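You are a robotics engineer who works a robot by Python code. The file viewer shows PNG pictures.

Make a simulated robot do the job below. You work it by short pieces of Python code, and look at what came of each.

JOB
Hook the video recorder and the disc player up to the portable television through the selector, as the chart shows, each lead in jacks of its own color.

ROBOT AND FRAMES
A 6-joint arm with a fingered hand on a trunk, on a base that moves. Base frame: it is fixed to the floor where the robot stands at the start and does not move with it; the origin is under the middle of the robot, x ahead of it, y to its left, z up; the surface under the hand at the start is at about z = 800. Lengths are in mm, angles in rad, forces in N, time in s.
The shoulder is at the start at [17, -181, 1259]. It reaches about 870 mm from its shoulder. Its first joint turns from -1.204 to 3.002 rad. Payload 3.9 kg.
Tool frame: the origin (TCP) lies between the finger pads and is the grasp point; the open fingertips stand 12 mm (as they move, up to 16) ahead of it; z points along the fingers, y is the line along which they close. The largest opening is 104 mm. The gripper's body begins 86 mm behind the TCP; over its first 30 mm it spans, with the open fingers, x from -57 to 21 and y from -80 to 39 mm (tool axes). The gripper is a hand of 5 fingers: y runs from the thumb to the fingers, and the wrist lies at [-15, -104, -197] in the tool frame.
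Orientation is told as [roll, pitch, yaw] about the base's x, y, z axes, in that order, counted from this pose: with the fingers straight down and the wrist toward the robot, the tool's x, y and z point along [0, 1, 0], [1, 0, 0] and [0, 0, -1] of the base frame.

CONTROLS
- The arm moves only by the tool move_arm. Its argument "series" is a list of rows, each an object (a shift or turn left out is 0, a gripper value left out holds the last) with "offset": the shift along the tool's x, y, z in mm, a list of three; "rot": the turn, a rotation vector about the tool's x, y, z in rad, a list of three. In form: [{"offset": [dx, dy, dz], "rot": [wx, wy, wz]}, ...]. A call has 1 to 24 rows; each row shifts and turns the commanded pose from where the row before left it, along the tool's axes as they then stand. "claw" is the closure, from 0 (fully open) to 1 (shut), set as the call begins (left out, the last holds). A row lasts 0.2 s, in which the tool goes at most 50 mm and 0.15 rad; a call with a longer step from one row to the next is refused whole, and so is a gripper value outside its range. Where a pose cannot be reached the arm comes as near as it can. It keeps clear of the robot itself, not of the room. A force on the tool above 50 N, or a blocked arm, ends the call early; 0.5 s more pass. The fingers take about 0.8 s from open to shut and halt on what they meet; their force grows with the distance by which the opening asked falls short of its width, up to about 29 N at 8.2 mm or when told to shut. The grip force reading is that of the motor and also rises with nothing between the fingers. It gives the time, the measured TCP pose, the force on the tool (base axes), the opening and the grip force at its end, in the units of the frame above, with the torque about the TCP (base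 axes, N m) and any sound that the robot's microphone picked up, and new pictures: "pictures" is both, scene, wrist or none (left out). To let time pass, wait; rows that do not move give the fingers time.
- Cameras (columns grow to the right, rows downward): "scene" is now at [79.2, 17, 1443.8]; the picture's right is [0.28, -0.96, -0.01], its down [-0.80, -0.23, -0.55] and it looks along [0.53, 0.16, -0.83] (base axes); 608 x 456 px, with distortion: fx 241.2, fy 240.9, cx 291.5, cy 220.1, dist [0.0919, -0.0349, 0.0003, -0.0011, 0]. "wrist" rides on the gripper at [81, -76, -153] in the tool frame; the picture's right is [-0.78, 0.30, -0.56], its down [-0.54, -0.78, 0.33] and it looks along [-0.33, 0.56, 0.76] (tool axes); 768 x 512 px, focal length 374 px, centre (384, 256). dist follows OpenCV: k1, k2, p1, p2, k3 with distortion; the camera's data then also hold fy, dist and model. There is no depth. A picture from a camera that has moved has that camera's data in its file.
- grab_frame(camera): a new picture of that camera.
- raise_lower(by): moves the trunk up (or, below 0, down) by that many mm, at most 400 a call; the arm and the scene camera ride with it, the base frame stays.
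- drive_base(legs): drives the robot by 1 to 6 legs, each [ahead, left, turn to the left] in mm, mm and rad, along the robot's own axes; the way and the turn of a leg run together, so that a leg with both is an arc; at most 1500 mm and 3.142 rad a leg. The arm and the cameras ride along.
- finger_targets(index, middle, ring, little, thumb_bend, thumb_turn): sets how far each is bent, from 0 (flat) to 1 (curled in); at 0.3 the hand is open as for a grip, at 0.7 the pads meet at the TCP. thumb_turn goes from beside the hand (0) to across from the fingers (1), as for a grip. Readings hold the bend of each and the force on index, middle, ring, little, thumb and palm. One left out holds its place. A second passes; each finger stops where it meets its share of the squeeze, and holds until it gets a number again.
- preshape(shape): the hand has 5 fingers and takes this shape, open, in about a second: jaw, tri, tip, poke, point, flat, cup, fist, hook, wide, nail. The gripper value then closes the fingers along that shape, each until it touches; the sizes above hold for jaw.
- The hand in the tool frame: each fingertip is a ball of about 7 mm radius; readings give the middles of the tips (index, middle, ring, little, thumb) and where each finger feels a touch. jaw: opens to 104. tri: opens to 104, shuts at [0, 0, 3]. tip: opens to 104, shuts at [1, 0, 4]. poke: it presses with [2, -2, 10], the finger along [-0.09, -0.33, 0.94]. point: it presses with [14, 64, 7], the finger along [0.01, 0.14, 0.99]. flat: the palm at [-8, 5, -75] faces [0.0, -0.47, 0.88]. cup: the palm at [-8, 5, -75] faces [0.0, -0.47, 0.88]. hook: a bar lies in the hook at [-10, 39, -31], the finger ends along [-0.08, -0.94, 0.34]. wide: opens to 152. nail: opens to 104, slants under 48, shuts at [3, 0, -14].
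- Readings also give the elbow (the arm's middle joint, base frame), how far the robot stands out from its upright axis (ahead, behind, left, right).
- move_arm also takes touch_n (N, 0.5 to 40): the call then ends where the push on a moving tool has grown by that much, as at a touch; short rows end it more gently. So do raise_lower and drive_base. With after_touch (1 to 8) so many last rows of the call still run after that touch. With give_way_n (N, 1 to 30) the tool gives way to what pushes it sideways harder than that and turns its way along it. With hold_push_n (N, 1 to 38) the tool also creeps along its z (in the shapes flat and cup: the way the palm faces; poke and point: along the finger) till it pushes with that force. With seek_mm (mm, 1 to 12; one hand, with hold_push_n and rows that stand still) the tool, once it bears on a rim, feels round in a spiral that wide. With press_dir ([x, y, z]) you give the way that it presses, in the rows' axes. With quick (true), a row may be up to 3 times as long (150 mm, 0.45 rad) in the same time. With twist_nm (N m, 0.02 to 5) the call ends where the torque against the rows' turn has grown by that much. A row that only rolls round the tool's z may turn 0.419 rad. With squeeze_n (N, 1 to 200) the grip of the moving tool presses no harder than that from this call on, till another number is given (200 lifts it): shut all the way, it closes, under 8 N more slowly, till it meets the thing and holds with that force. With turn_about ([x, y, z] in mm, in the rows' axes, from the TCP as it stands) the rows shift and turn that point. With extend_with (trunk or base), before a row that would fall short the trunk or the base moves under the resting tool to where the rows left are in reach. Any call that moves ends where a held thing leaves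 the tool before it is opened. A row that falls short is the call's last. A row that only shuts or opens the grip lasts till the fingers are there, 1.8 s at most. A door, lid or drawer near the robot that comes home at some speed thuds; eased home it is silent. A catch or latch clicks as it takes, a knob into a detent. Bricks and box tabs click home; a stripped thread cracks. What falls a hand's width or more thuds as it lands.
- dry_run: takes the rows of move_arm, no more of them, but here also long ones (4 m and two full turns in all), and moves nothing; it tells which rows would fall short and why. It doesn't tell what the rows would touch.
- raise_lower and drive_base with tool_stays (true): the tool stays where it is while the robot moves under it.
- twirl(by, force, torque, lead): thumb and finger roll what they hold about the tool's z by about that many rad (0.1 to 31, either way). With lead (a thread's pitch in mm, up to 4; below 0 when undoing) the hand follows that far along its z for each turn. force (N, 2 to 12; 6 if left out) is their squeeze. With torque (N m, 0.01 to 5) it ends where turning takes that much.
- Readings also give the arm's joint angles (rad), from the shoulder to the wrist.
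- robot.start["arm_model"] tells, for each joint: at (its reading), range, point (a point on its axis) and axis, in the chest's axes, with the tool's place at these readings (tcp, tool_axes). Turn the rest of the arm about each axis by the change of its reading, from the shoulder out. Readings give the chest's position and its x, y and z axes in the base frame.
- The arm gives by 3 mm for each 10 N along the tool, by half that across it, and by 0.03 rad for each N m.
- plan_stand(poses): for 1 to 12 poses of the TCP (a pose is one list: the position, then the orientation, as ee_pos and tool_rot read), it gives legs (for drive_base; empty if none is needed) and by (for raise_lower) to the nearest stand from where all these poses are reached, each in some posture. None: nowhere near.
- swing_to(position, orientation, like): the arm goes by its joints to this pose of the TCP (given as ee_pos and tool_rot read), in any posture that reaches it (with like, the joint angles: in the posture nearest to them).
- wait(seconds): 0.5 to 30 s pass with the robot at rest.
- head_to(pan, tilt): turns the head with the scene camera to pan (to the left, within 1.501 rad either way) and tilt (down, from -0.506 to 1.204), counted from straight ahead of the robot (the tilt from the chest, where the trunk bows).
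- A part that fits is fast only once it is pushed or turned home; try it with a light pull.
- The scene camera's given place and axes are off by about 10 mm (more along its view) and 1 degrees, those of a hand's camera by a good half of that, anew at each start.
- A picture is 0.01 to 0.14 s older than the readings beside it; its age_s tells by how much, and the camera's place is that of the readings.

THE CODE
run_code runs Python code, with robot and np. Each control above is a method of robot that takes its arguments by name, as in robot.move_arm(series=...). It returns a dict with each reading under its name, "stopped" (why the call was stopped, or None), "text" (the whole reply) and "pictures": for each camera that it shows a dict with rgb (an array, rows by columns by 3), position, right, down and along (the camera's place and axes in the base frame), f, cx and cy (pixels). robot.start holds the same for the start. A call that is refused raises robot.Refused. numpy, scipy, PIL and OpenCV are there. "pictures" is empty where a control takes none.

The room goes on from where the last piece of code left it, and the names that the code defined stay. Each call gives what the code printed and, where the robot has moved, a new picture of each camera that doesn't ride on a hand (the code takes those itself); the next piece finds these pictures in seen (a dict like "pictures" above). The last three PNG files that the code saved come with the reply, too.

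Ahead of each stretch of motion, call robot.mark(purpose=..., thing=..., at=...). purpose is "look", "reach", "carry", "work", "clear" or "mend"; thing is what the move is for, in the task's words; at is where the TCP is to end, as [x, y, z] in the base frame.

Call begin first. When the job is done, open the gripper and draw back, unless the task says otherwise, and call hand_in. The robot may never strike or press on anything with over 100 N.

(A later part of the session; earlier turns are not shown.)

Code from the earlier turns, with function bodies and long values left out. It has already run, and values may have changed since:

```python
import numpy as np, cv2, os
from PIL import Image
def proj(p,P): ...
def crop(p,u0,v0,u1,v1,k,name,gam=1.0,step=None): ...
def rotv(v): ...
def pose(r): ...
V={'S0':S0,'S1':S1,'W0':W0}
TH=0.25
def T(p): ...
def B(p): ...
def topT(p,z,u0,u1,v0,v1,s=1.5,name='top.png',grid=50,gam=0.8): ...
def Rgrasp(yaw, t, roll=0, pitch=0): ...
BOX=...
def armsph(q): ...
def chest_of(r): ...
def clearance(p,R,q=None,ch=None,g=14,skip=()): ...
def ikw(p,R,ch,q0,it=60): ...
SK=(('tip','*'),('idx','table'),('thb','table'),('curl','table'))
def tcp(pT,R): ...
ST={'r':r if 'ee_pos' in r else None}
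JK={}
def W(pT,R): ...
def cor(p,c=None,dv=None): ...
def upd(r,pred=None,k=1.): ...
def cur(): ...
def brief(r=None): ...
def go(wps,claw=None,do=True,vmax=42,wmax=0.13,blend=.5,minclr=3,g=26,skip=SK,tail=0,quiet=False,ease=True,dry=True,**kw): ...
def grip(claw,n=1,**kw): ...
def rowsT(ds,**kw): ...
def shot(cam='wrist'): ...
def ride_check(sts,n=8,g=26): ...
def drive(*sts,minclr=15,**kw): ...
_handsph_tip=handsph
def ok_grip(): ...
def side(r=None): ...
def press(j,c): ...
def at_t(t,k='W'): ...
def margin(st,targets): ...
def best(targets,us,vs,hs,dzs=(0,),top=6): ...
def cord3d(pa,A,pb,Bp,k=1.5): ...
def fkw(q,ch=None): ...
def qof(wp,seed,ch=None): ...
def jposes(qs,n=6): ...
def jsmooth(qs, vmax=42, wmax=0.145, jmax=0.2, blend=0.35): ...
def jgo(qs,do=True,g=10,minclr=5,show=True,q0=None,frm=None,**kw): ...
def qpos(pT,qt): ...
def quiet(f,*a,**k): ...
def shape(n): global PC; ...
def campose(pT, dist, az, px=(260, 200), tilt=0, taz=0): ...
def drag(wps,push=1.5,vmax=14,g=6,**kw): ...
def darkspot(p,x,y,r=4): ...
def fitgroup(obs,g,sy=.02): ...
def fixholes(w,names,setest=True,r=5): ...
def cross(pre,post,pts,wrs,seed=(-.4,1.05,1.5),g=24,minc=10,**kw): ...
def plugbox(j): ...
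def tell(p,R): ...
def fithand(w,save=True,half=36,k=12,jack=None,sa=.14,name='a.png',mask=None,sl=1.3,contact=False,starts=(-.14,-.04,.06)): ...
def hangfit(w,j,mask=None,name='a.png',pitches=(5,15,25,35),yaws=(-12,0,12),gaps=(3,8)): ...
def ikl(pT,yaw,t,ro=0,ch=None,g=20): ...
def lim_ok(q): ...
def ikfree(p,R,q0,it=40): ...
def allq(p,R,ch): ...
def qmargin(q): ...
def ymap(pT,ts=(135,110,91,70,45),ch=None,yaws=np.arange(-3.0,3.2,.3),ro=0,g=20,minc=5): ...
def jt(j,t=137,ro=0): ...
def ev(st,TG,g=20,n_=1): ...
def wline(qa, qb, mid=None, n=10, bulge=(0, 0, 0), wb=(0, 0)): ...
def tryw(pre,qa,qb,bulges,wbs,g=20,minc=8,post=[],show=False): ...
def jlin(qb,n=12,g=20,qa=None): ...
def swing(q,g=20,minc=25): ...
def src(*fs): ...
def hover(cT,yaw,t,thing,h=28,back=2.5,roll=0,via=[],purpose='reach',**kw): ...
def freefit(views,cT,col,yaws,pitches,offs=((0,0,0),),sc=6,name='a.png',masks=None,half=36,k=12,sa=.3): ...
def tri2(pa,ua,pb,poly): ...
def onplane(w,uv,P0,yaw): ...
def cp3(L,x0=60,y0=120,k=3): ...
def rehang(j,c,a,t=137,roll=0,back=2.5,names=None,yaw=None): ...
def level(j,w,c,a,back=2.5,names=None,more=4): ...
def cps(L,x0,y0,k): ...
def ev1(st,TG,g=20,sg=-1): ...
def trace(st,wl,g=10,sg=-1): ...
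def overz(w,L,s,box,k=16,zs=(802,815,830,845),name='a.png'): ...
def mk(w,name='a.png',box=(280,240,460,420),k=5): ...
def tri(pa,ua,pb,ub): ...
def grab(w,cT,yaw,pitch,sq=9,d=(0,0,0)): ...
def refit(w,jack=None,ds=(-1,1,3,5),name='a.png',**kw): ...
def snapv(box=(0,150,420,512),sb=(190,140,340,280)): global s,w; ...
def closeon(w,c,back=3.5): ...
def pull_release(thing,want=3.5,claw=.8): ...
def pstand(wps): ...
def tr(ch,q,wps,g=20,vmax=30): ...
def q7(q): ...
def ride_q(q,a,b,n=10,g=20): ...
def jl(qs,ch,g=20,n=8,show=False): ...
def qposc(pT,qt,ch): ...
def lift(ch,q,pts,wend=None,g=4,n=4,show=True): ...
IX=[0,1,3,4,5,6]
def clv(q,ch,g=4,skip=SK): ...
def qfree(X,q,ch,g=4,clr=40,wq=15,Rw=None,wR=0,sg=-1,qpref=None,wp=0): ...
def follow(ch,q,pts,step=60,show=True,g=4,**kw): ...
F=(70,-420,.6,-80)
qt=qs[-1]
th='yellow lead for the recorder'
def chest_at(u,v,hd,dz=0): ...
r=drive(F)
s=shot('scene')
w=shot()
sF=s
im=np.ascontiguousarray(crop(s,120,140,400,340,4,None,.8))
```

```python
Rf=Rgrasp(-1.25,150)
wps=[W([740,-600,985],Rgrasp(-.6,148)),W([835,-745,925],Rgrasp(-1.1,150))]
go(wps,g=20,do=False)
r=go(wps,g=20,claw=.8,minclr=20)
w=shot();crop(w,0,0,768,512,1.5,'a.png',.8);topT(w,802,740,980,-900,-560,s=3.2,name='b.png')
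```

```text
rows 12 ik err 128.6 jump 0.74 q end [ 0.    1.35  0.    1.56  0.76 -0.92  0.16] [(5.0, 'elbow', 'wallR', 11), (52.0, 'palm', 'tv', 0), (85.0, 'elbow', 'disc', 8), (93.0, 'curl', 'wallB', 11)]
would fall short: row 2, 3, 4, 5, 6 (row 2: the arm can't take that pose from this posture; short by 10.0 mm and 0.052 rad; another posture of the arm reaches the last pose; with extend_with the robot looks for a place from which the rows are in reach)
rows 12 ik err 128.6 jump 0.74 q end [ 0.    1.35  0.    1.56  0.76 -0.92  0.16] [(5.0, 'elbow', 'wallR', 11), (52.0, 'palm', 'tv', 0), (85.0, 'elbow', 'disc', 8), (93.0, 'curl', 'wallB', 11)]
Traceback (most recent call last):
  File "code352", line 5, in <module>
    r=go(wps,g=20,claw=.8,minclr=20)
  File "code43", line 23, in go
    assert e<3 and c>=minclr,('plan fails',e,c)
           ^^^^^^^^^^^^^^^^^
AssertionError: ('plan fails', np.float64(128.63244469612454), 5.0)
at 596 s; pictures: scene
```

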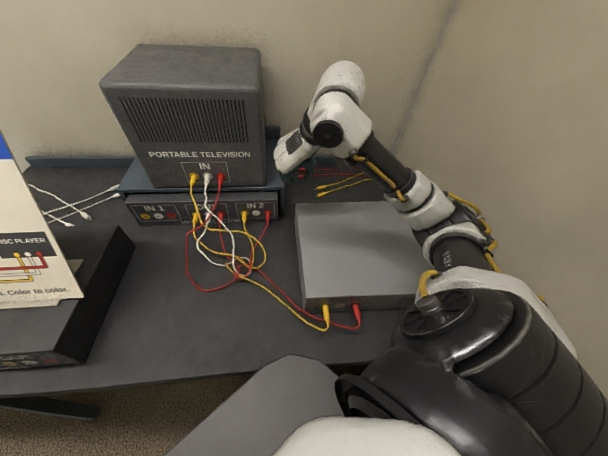

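```python
ch=chest_of(ST['r']);q0=np.array(ST['r']['joint angles'])
qg=qof(W([873,-818,808],Rgrasp(-1.3,152)),[.55,.9,.82,.46,-.79,-.26]);qh=qof(W([868,-810,850],Rgrasp(-1.3,154)),qg);print(qg.round(2),qh.round(2))
qm=qposc([845,-765,905],[.5,1.0,1.2,.55,-1.2,-.28],ch)[0];qm0=qposc([745,-610,975],[.5,1.0,1.8,.85,-1.6,-.42],ch)[0]
ps=jgo([qm0,qm],g=20,do=False)
```

```text
[ 0.49  0.93  0.    0.89  0.47 -0.81 -0.21] [ 0.41  1.02  0.    1.05  0.57 -0.92 -0.13]
rows 11 [(46.0, 'elbow', 'wallR', 4), (47.0, 'palm', 'tv', 0), (72.0, 'elbow', 'disc', 10), (73.0, 'palm', 'wallB', 10)]
   [ 679.   -514.    987.     -0.13  -20.    -11.  ] [ 0.41  1.09  2.17  1.1  -1.69 -0.5 ]
   [ 727.   -576.    977.     -0.41  -22.     -6.  ] [ 0.35  1.13  2.02  0.93 -1.63 -0.45]
   [ 776.   -636.    963.     -0.67  -19.     -3.  ] [ 0.34  1.13  1.82  0.79 -1.51 -0.39]
   [ 819.   -696.    938.     -0.89  -14.     -3.  ] [ 0.35  1.1   1.59  0.67 -1.36 -0.34]
   [ 842.   -753.    911.     -1.06  -11.     -2.  ] [ 0.37  1.07  1.38  0.57 -1.23 -0.29]
every row is in reach
at 596 s; pictures: scene
```

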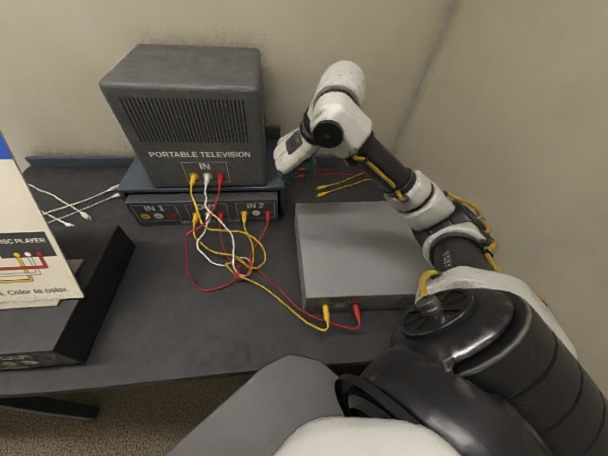

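```python
c2,r2,n2=armsph(q0);Pw=ch[0]+c2@ch[1].T;x,y,h=ST['r']['robot x, y, heading'];loc=(Pw-[x,y,0])@rotv([0,0,h]);print('model right extent',(-loc[:,1]+r2).max(),clearance(*cur(),q0,ch,20,SK)[:4])
a=crop(V['S58'],270,40,330,180,6,None,.8,step=20);b=crop(sF,380,0,480,140,6,None,.8,step=20)
a=np.ascontiguousarray(a);b=np.ascontiguousarray(b)
for im,p,x0,y0 in ((a,V['S58'],270,40),(b,sF,380,0)):
    for z in np.arange(850,1500,50):
        x,y=proj(cor(p),B([965,-880,z]))[0];cv2.circle(im,(int((x-x0+.5)*6),int((y-y0+.5)*6)),3,(0,255,255),-1)
Image.fromarray(np.hstack([a,b])).save('a.png')
```

```text
model right extent 532.3647939583147 [(52.0, 'palm', 'tv'), (67.0, 'elbow', 'disc'), (78.0, 'elbow', 'wallR'), (102.0, 'idx', 'shelf')]
at 596 s; pictures: a.png
```

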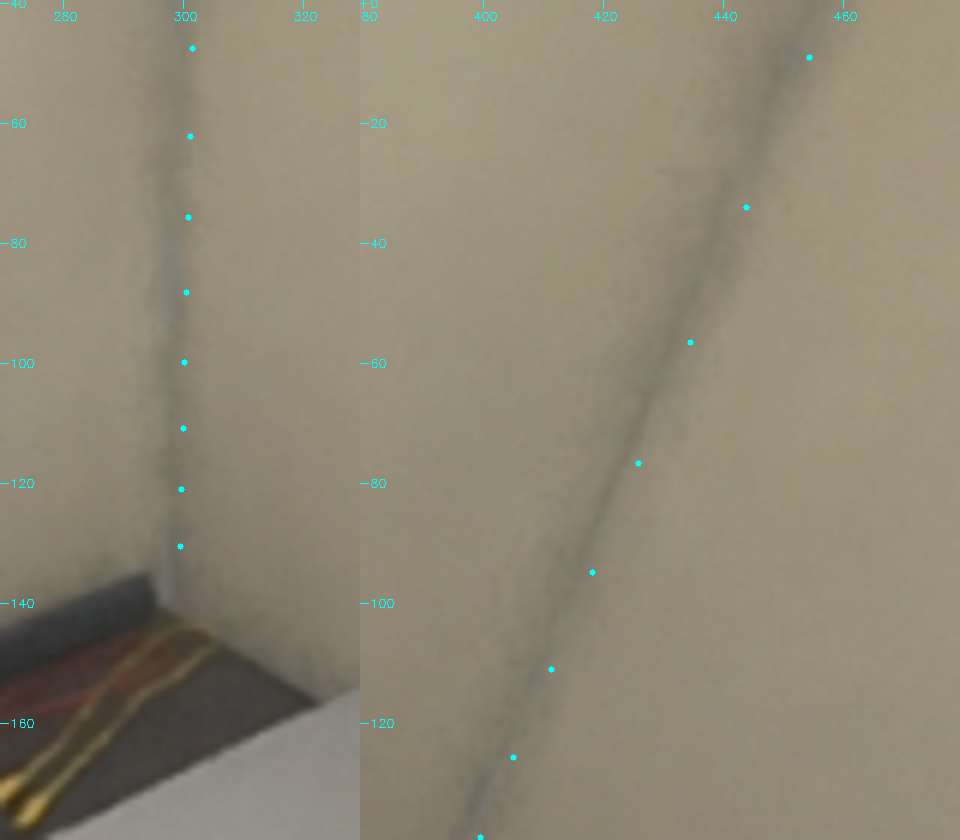

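```python
BOX['wallR']=([-2000,-1200,0],[1200,-870,2500])
for w1,w2 in (([.5,1.0,1.8,.7,-1.85,-.42],[.5,1.0,1.2,.45,-1.3,-.25]),([.5,1.0,1.8,.6,-1.8,-.42],[.5,1.0,1.2,.4,-1.25,-.25])):
    qm0=qposc([750,-600,960],w1,ch)[0];qm=qposc([845,-765,895],w2,ch)[0]
    ps=jgo([qm0,qm],g=20,do=False)
```

```text
rows 12 [(45.0, 'palm', 'tv', 0), (51.0, 'elbow', 'disc', 5), (62.0, 'elbow', 'wallR', 0), (65.0, 'palm', 'wallB', 11)]
   [ 680.   -506.    994.     -0.13  -18.    -12.  ] [ 0.47  1.02  2.14  1.09 -1.76 -0.51]
   [ 724.  -551.   982.    -0.4  -20.   -12. ] [ 0.52  0.96  1.96  0.9  -1.8  -0.47]
   [ 758.   -599.    959.     -0.68  -21.    -12.  ] [ 0.56  0.91  1.76  0.72 -1.79 -0.42]
   [ 801.   -658.    930.     -0.94  -18.    -10.  ] [ 0.56  0.92  1.53  0.59 -1.62 -0.35]
   [ 834.   -726.    906.     -1.14  -14.     -8.  ] [ 0.54  0.95  1.32  0.5  -1.41 -0.28]
   [ 845.   -765.    895.     -1.24  -12.     -6.  ] [ 0.54  0.97  1.21  0.45 -1.3  -0.25]
every row is in reach
rows 12 [(42.0, 'elbow', 'disc', 6), (45.0, 'palm', 'tv', 0), (61.0, 'elbow', 'wallR', 0), (70.0, 'palm', 'wallB', 11)]
   [ 679.   -504.    992.     -0.13  -18.    -11.  ] [ 0.46  1.02  2.16  1.07 -1.75 -0.51]
   [ 722.   -548.    980.     -0.41  -20.     -9.  ] [ 0.48  0.96  2.01  0.84 -1.77 -0.47]
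   [ 758.  -599.   958.    -0.7  -20.    -6. ] [ 0.49  0.91  1.83  0.63 -1.74 -0.41]
   [ 801.   -659.    929.     -0.93  -17.     -4.  ] [ 0.47  0.93  1.61  0.51 -1.56 -0.35]
   [ 834.   -727.    905.     -1.11  -13.     -2.  ] [ 0.46  0.96  1.4   0.44 -1.36 -0.28]
   [ 845.   -765.    895.     -1.19  -11.      0.  ] [ 0.45  0.98  1.29  0.4  -1.25 -0.25]
every row is in reach
at 596 s; pictures: scene
```

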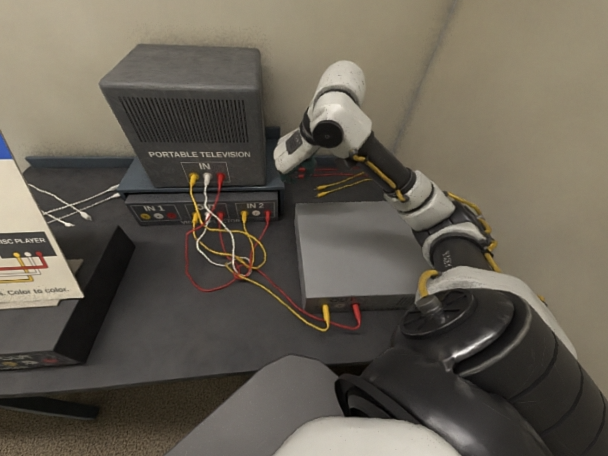

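```python
qm0=qposc([750,-600,962],[.5,1.0,1.8,.7,-1.8,-.42],ch)[0];qm=qposc([845,-765,895],[.5,1.0,1.2,.45,-1.3,-.25],ch)[0]
r=jgo([qm0,qm],g=20,show=False,minclr=25)
w=shot();crop(w,0,0,768,512,1.5,'a.png',.8);topT(w,802,740,980,-900,-560,s=3.2,name='b.png')
```

```text
rows 12 [(45.0, 'palm', 'tv', 0), (52.0, 'elbow', 'disc', 5), (61.0, 'elbow', 'wallR', 0), (65.0, 'palm', 'wallB', 11)]
t 598.5 | pinch [ 846.1 -766.3  893.8] F [0.5 0.3 0.6] gap 20.0 grip 0.1 ff [0.0, 0.0, 0.0, 0.0, 0.1, 0.1] q [ 0.55  0.96  1.22  0.44 -1.32 -0.25]
at 599 s; pictures: scene, a.png, b.png
```

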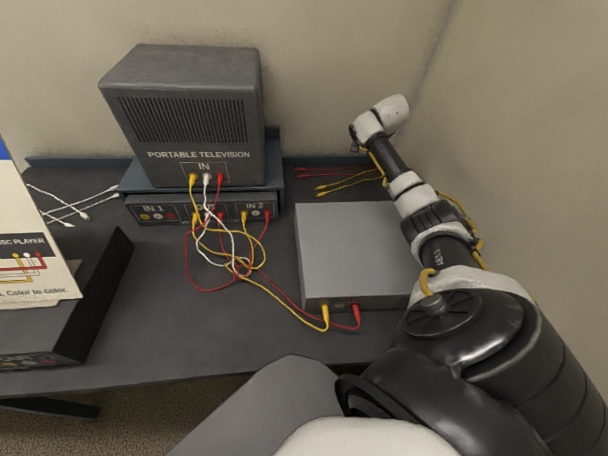

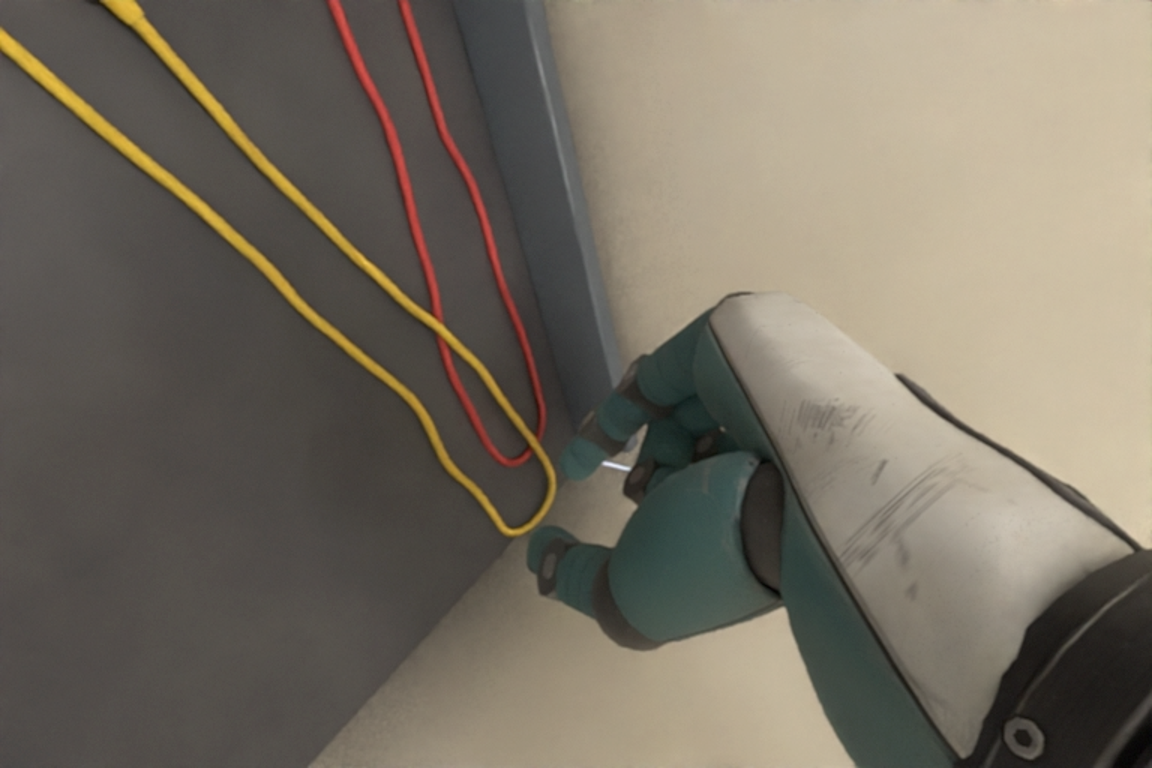

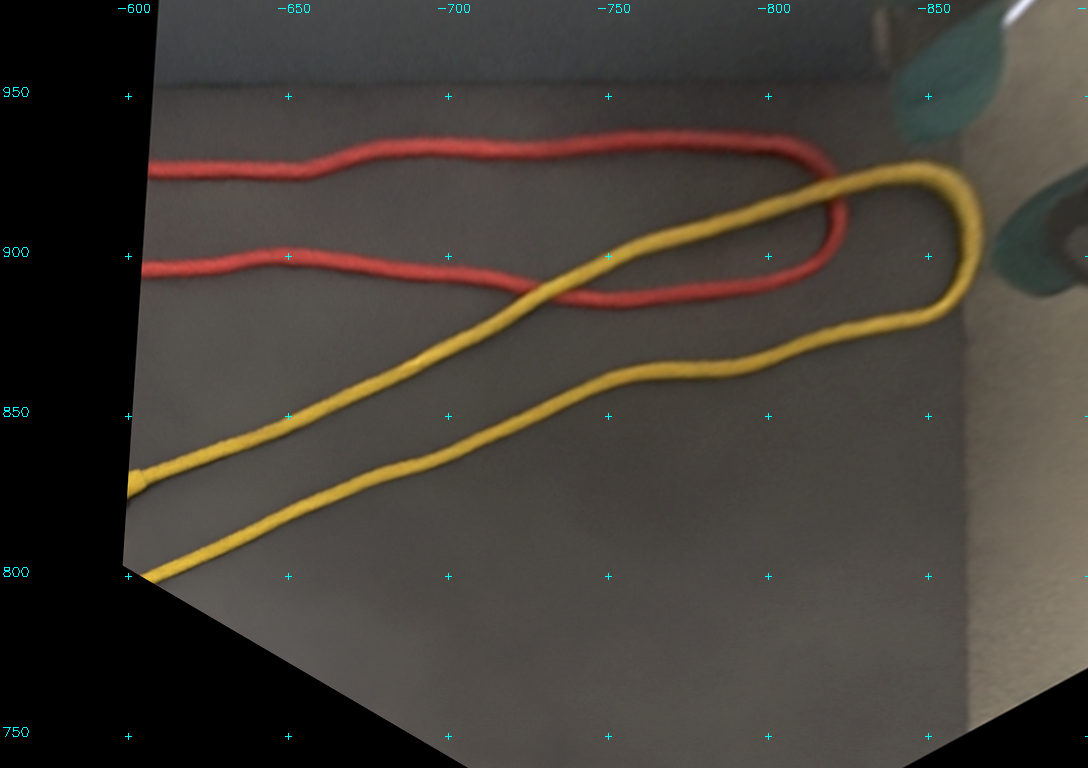

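```python
BOX['lip']=([949,-856,800],[975,404,842]);BOX['wallB']=([968,-1200,0],[1300,2000,2500])
gp=np.array([878.5,-833,807.2]);Rg=Rgrasp(-1.35,146)
go([W(gp+[0,0,22],Rg),W(gp,Rg)],g=16,do=False)
go([W(gp+[-1,4,22],Rg)],g=16,claw=.83,vmax=25)
w=shot();mk(w);topT(w,802,840,960,-880,-760,s=8,name='b.png',grid=20)
```

```text
rows 4 ik err 0.0 jump 0.2 q end [ 0.54  0.88  0.    0.81  0.26 -0.77 -0.15] [(20.0, 'curl', 'wallR', 2), (25.0, 'elbow', 'disc', 3), (29.0, 'curl', 'lip', 3), (64.0, 'palm', 'wallB', 0)]
every row is in reach
rows 6 ik err 0.0 jump 0.11 q end [ 0.5   0.91  0.    0.91  0.29 -0.84 -0.12] [(24.0, 'curl', 'wallR', 5), (34.0, 'curl', 'lip', 5), (35.0, 'elbow', 'disc', 5), (63.0, 'palm', 'wallB', 1)]
t 600.8 | pinch [ 879.7 -827.1  829.2] F [-0.4  0.1 -0.7] gap 17.7 grip 0.2 ff [0.0, 0.0, 0.1, 0.0, 0.0, 0.0] q [ 0.49  0.92  0.94  0.29 -0.85 -0.11]
at 601 s; pictures: scene, a.png, b.png
```

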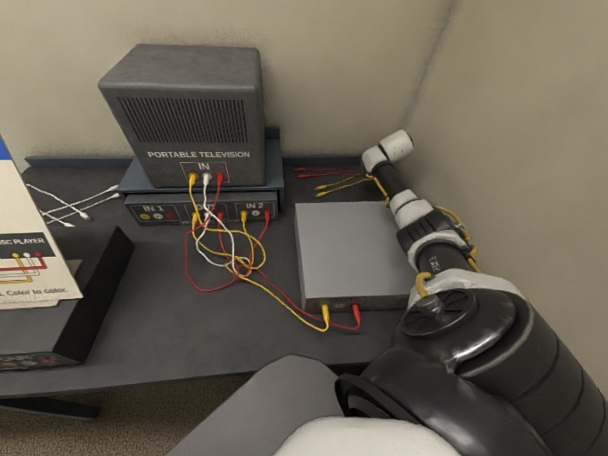

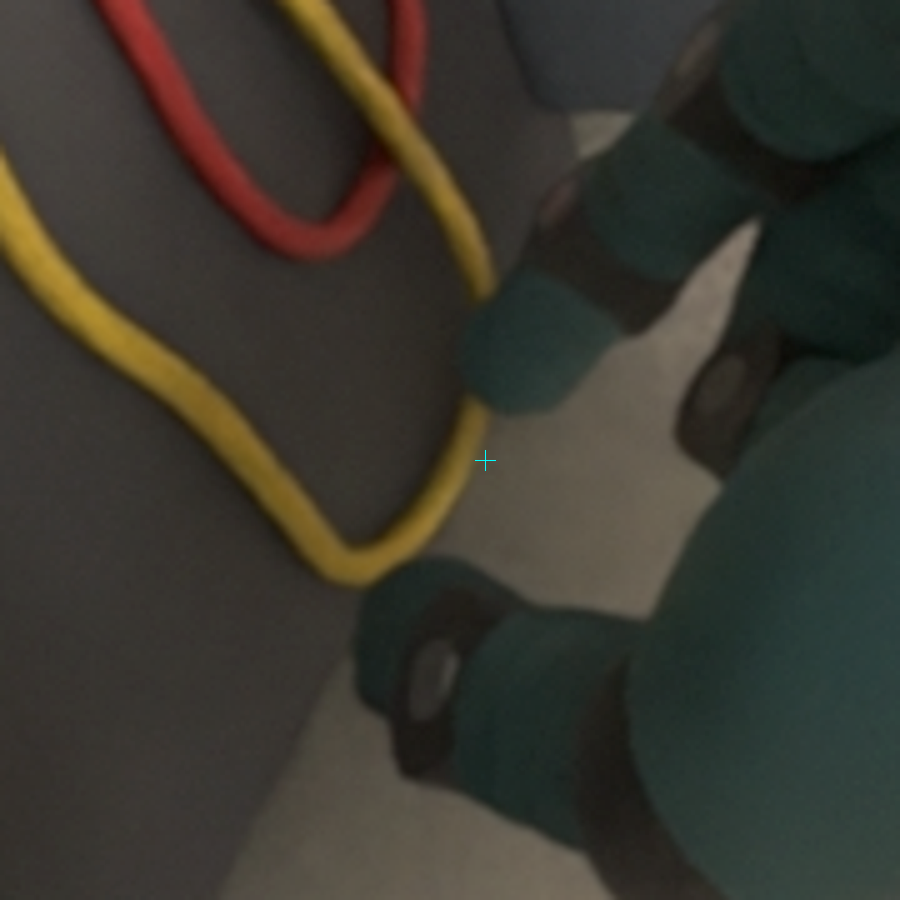

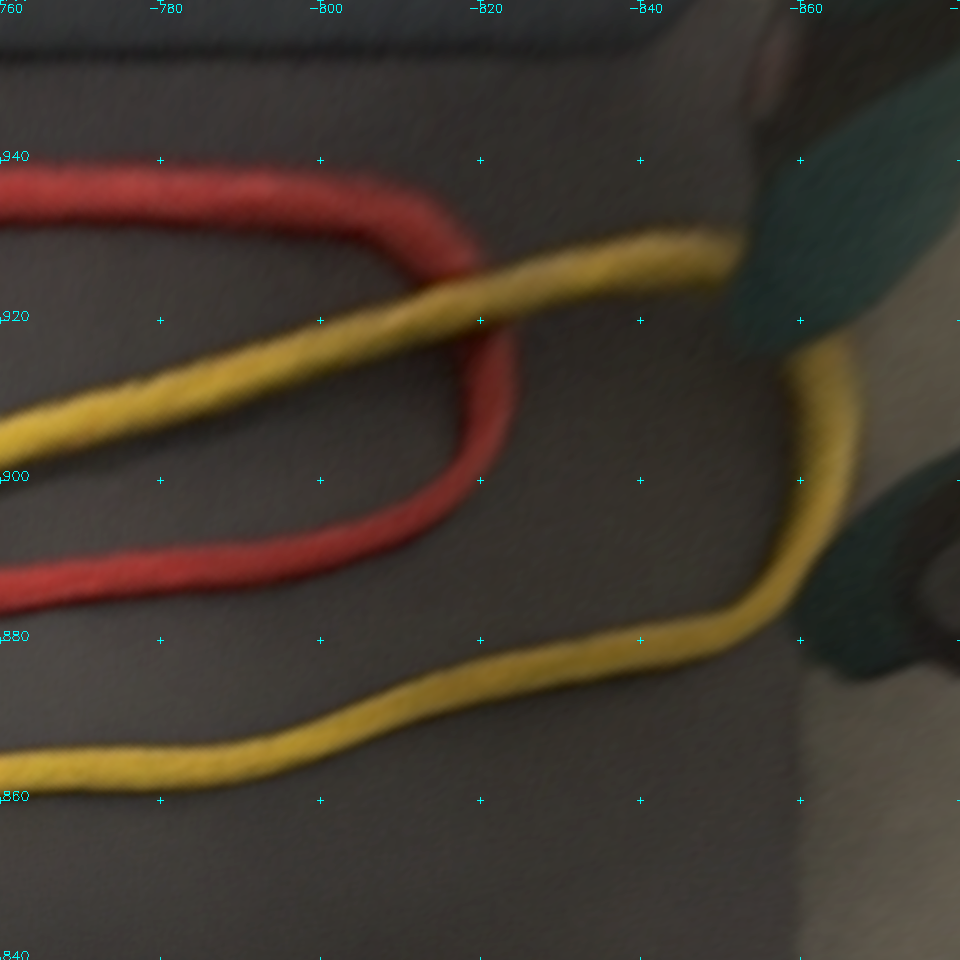

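```python
def cordpick(gp,R,claw=.83):
    wps=[W(gp,R)];r=go(wps,claw=claw,vmax=14,tail=1,minclr=0,quiet=True,g=16);ST['est']=wps[-1]
    f=T(r['force'])[2];dz=float(np.clip((f-2.5)/1.6,-2.5,2)) if abs(f-2.5)>1.3 else 0.
    return rowsT([[0,0,dz],[0,0,0],[0,0,0],[0,0,0]],claw=1.0,squeeze_n=12)
gp=np.array([877.7,-832,807.2]);cordpick(gp,Rg)
w=shot();mk(w,'a.png')
robot.mark(purpose='carry',thing=th,at=tcp(np.array([700,-520,1240.]),Rg).tolist())
go([W(gp+[-5,10,32],Rgrasp(-1.33,150))],g=4,vmax=16,quiet=True)
w=shot();mk(w,'b.png')
```

```text
t 601.8 | pinch [ 877.4 -831.8  808.1] F [0.8 1.  1.2] gap 17.7 grip 0.1 ff [0.4, 0.1, 0.0, 0.0, 1.0, 0.0] q [ 0.49  0.9   0.87  0.27 -0.79 -0.12]
   >> touch: [[2.6, 16.4, 11.5], -, -, -, [2.3, -19.9, 12.6]]
t 603.2 | pinch [ 878.7 -831.2  808.8] F [1.4 0.2 2.8] gap 0.1 grip 11.5 ff [0.0, 0.0, 0.1, 0.1, 0.0, 0.1] q [ 0.5   0.89  0.87  0.27 -0.79 -0.12]
t 604.4 | pinch [ 872.5 -821.6  839.8] F [ 0.  -0.2 -0.3] gap 0.1 grip 12.6 ff [0.1, 0.0, 0.0, 0.1, 0.0, 0.1] q [ 0.42  0.98  1.03  0.42 -0.9  -0.09]
at 604 s; pictures: scene, a.png, b.png
```

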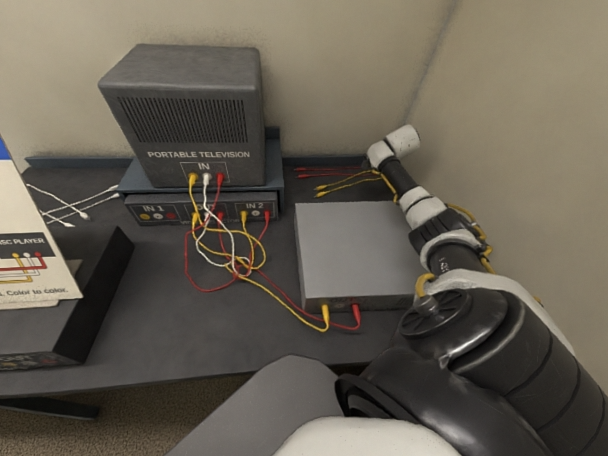

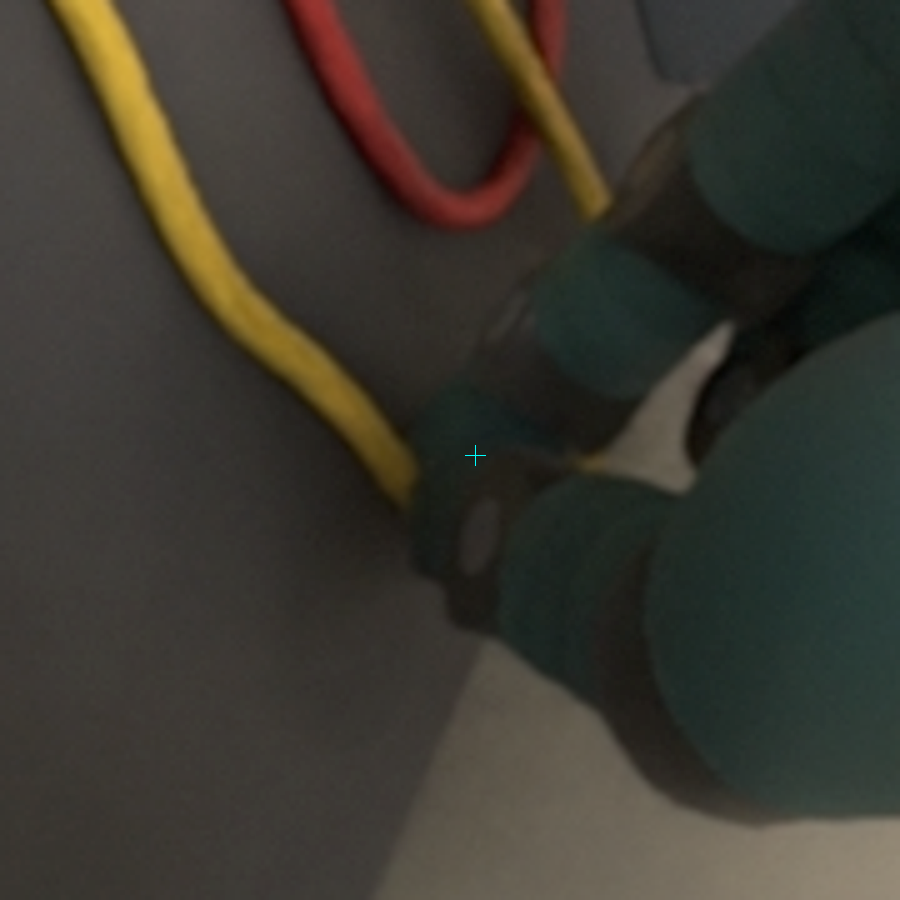

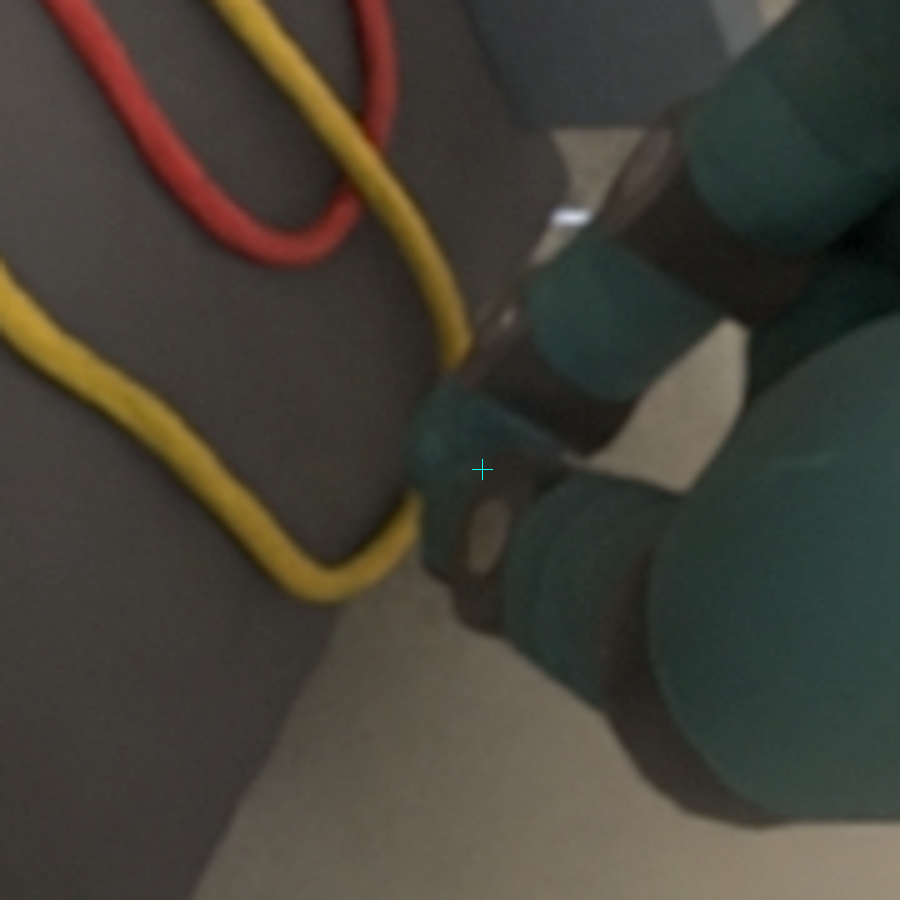

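```python
def cordpick(gp,R,claw=.83,push=4,via=[]):
    wps=via+[W(gp,R)];r=go(wps,claw=claw,vmax=14,tail=1,minclr=0,quiet=True,g=16);ST['est']=wps[-1]
    f=T(r['force'])[2];dz=float(np.clip((f-push)/1.6,-2.5,2)) if abs(f-push)>1. else 0.
    return rowsT([[0,0,dz],[0,0,0],[0,0,0],[0,0,0]],claw=1.0,squeeze_n=12)
robot.mark(purpose='mend',thing=th+', cord',at=tcp(np.array([864.3,-790,807.]),Rg).tolist())
gp=np.array([864.6,-790.5,806.8]);Rg=Rgrasp(-1.4,148)
go([W(gp+[0,0,20],Rg),W(gp,Rg)],g=16,do=False)
go([W(gp+[0,0,20],Rg)],claw=.7,g=26,quiet=True)
cordpick(gp,Rg)
w=shot();mk(w,'a.png')
go([W(gp+[-4,8,30],Rgrasp(-1.38,152))],g=4,vmax=16,quiet=True)
w=shot();mk(w,'b.png')
```

```text
rows 2 ik err 0.0 jump 0.14 q end [ 0.45  0.86  0.    1.    0.2  -0.91  0.04] [(14.0, 'elbow', 'disc', 1), (42.0, 'curl', 'lip', 1), (52.0, 'curl', 'wallR', 0), (55.0, 'palm', 'table', 1)]
every row is in reach
t 605.3 | pinch [ 863.3 -791.5  828. ] F [ 1.2 -0.1  0.6] gap 27.0 grip 0.0 ff [0.0, 0.0, 0.1, 0.0, 0.1, 0.0] q [ 0.42  0.9   1.09  0.23 -0.98  0.06]
t 606.4 | pinch [ 864.3 -790.3  806.2] F [-0.4  0.   0.3] gap 17.2 grip 2.5 ff [0.1, 0.0, 0.0, 0.0, 0.1, 0.1] q [ 0.43  0.86  1.04  0.2  -0.93  0.06]
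t 607.2 | pinch [ 864.6 -790.3  806.7] F [0.3 0.7 0.9] gap 11.1 grip 11.0 ff [0.0, 0.0, 0.0, 0.0, 0.0, 0.1] q [ 0.43  0.86  1.03  0.2  -0.93  0.06]
   >> stopped in row 2: the held thing left the tool; the commanded pose is now the measured one
t 608.2 | pinch [ 864.6 -785.8  821.2] F [1.1 0.7 0.2] gap 0.1 grip 1.4 ff [0.0, 0.0, 0.0, 0.0, 0.0, 0.0] q [ 0.42  0.9   1.09  0.27 -0.97  0.05]
   >> stopped in row 2: the held thing left the tool; the commanded pose is now the measured one
   miss [  4.   -3.1 -15.6]
at 608 s; pictures: scene, a.png, b.png
```

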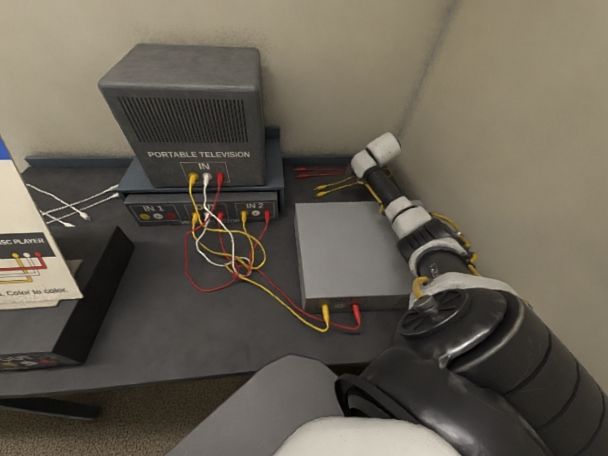

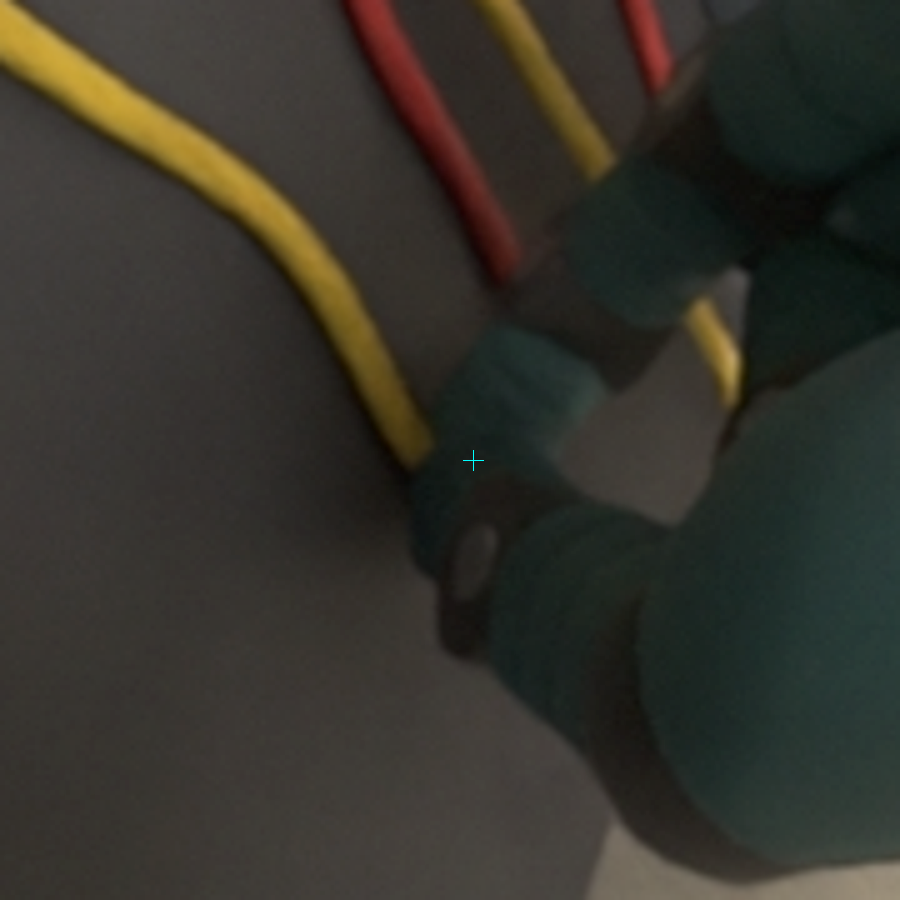

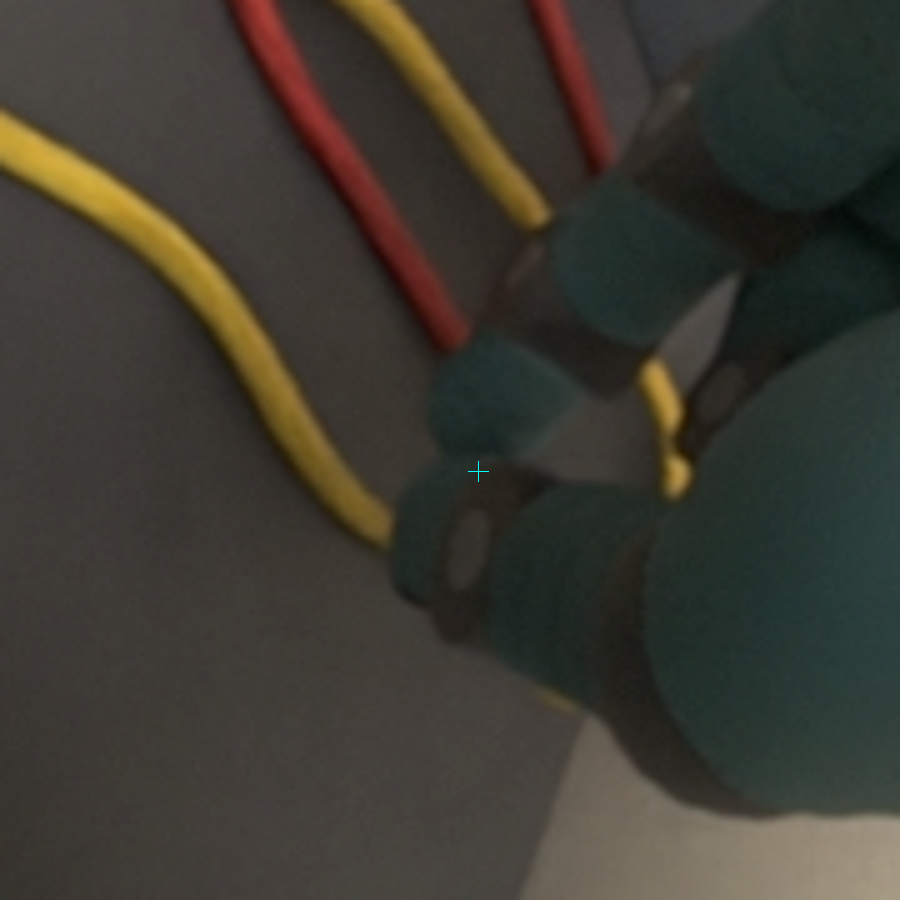

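```python
ST['est']=pose(ST['r'])
grip(.8,n=1)
r=go([W(gp,Rg)],vmax=10,tail=2,minclr=0,quiet=True,g=16,ease=False)
f=T(r['force'])[2];print(f,r.get('mean force'))
if f<3: r=rowsT([[0,0,-min(2.5,(4-f)/1.6)],[0,0,0]])
grip(1.0,n=2,squeeze_n=12)
w=shot();mk(w,'a.png')
```

```text
t 609.1 | pinch [ 863.4 -785.8  820.6] F [ 0.4 -0.2  1. ] gap 18.1 grip 0.0 ff [0.0, 0.0, 0.0, 0.1, 0.1, 0.1] q [ 0.41  0.9   1.09  0.27 -0.97  0.05]
t 610.4 | pinch [ 863.5 -790.2  807.8] F [0.5 0.9 3.4] gap 20.2 grip 0.0 ff [1.8, 0.1, 0.1, 0.0, 2.2, 0.1] q [ 0.42  0.87  1.05  0.21 -0.92  0.07]
   >> touch: [[2.8, 18.8, 11.0], -, -, -, [2.7, -21.5, 12.4]]
3.4 [-0.33, 0.76, 2.72]
t 611.4 | pinch [ 864.4 -789.3  810.2] F [ 2.5 -0.1  4. ] gap 0.0 grip 0.1 ff [4.3, 0.1, 0.1, 0.1, 0.1, 0.0] q [ 0.42  0.87  1.05  0.2  -0.92  0.07]
   >> touch: [[3.0, 12.9, 12.6], -, -, -, -]
at 611 s; pictures: scene, a.png
```

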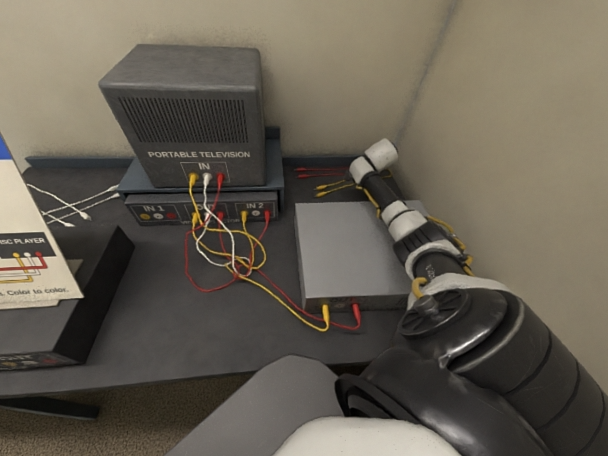

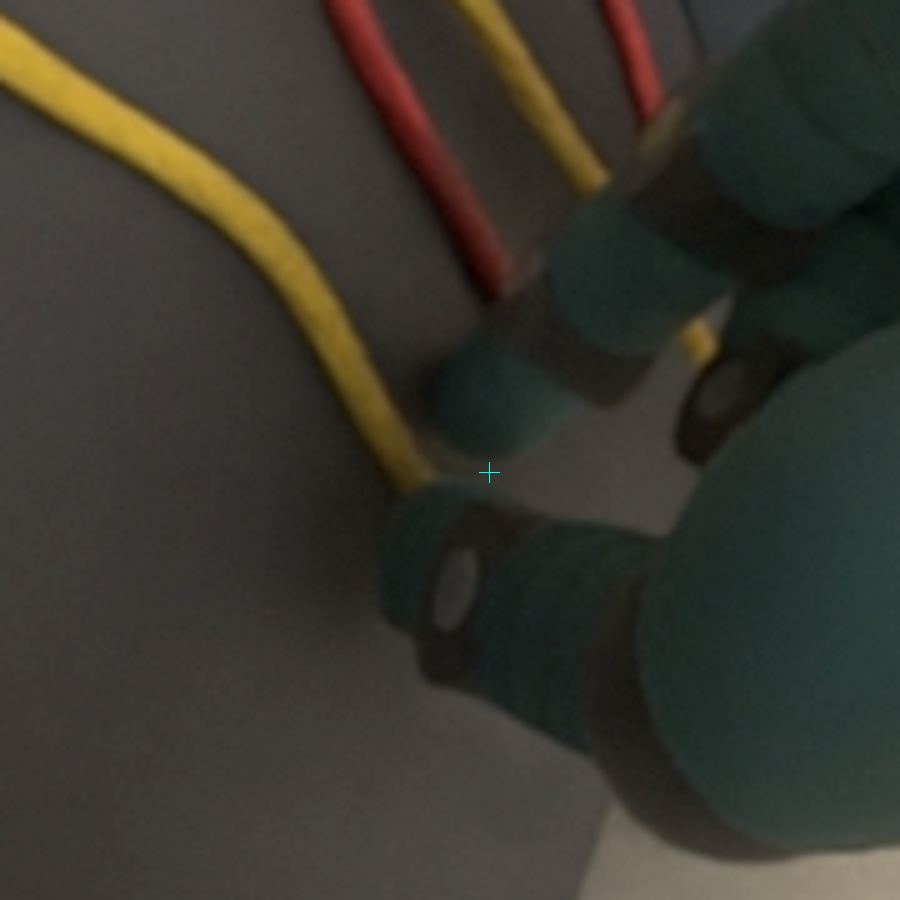

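```python
r=upd(robot.wait(seconds=.5),cur(),0);brief();print(r['fingertips'],r['bend'])
w=shot();mk(w,'a.png')
```

```text
t 611.9 | pinch [ 863.4 -791.   808.7] F [ 2.4 -1.8  4.8] gap 0.0 grip 12.1 ff [0.1, 0.0, 0.0, 0.1, 0.0, 0.0] q [ 0.42  0.87  1.05  0.2  -0.92  0.07]
[[3.6, 0.7, 2.6], [-8.0, -3.3, -49.9], [-24.9, -7.0, -58.5], [-36.5, -8.5, -64.2], [-1.1, -4.9, 1.5]] [0.71, 0.95, 0.97, 0.98, 0.7, 1.0]
at 612 s; pictures: scene, a.png
```

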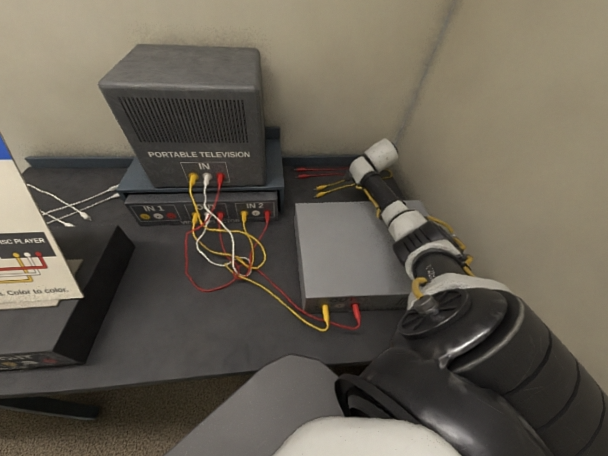

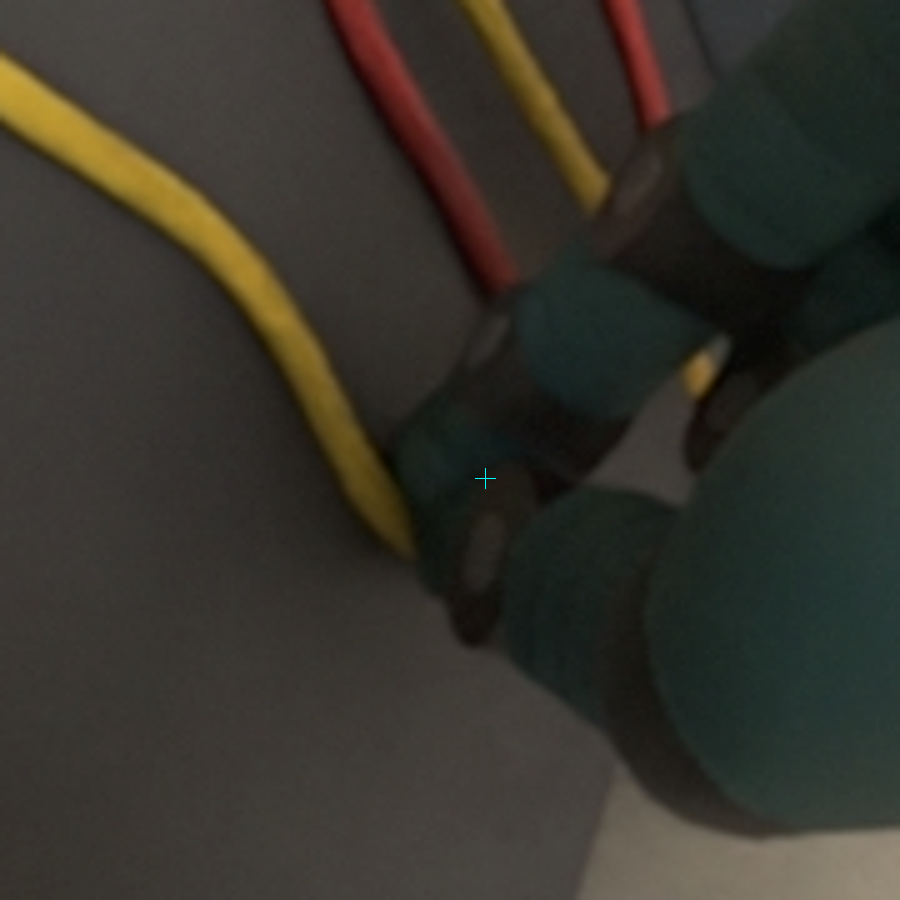

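```python
ch=chest_of(ST['r']);q0=np.array(ST['r']['joint angles'])
for P_,yw in (([910,-785,808],-1.27),([888,-728,808],-1.1)):
  for t,ro in ((150,0),(160,0),(150,10),(160,10),(170,5)):
    R=Rgrasp(yw,t,ro);q,e=ikw(*W(P_,R),ch,q0,it=150);print(P_,t,ro,round(e,1),q[IX].round(2),clearance(*W(P_,R),q,ch,14,SK)[:3])
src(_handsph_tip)
```

```text
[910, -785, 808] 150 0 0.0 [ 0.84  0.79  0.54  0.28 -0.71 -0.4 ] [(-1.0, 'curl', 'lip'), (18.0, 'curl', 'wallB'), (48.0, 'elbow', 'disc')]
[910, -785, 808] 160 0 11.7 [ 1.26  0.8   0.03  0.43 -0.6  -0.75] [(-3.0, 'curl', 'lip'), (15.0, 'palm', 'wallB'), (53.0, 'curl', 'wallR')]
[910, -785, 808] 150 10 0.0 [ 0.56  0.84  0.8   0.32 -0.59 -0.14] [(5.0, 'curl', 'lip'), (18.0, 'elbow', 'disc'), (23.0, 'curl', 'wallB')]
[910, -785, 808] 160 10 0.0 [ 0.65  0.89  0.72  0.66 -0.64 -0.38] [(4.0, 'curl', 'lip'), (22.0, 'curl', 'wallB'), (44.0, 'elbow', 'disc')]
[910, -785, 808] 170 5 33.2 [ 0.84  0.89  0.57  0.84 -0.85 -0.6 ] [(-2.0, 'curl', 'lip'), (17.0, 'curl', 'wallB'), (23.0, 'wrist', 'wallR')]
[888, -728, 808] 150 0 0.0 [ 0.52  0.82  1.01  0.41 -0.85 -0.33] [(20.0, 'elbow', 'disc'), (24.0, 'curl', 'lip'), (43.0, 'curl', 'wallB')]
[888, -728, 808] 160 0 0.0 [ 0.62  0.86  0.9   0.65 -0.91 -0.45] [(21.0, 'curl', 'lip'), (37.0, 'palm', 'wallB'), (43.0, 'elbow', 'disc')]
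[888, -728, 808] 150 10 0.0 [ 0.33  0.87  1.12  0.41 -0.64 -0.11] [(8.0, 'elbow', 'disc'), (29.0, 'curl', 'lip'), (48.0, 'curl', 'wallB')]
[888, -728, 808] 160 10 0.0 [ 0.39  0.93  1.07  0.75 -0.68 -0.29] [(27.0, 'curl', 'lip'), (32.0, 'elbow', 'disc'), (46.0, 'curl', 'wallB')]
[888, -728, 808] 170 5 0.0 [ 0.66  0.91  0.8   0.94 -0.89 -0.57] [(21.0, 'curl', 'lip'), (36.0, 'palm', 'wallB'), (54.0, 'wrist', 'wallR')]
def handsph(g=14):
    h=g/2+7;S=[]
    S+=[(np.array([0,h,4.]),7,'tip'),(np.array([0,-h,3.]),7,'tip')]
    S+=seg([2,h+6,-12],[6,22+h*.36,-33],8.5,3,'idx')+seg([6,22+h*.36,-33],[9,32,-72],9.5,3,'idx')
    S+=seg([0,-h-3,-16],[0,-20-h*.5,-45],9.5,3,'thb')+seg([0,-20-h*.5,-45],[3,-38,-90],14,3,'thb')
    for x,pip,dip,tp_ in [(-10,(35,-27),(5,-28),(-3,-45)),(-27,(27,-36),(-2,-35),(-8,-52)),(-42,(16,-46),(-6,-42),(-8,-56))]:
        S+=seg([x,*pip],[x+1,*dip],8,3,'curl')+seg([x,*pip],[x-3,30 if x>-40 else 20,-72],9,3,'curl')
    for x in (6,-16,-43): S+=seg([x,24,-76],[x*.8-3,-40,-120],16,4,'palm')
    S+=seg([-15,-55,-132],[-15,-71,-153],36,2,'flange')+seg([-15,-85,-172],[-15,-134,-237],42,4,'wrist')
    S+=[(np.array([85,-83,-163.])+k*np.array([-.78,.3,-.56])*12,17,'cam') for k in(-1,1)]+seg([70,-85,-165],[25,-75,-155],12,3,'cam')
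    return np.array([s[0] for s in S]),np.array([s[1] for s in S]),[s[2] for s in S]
at 612 s; pictures: none, as the robot has not moved
```

```python
robot.mark(purpose='mend',thing=th+', cord',at=tcp(np.array([907,-776,807.]),Rg).tolist())
Rg2=Rgrasp(-1.27,155,7);gp=np.array([906.3,-776,807.4])
go([W([866,-789,826],Rg),W(gp+[-4,0,20],Rg2),W(gp+[0,0,12],Rg2)],g=16,claw=.84,vmax=16,minclr=3)
w=shot();mk(w,'a.png');topT(w,806,850,960,-830,-710,s=8,name='b.png',grid=20)
```

```text
rows 6 ik err 0.0 jump 0.1 q end [ 0.61  0.87  0.    0.83  0.46 -0.72 -0.24] [(11.0, 'curl', 'lip', 5), (19.0, 'elbow', 'disc', 0), (24.0, 'curl', 'wallB', 5)]
t 613.9 | pinch [ 904.6 -776.4  819.4] F [-0.3 -0.  -0.3] gap 14.7 grip 0.1 ff [0.0, 0.1, 0.0, 0.0, 0.1, 0.0] q [ 0.56  0.88  0.9   0.45 -0.74 -0.18]
at 614 s; pictures: scene, a.png, b.png
```

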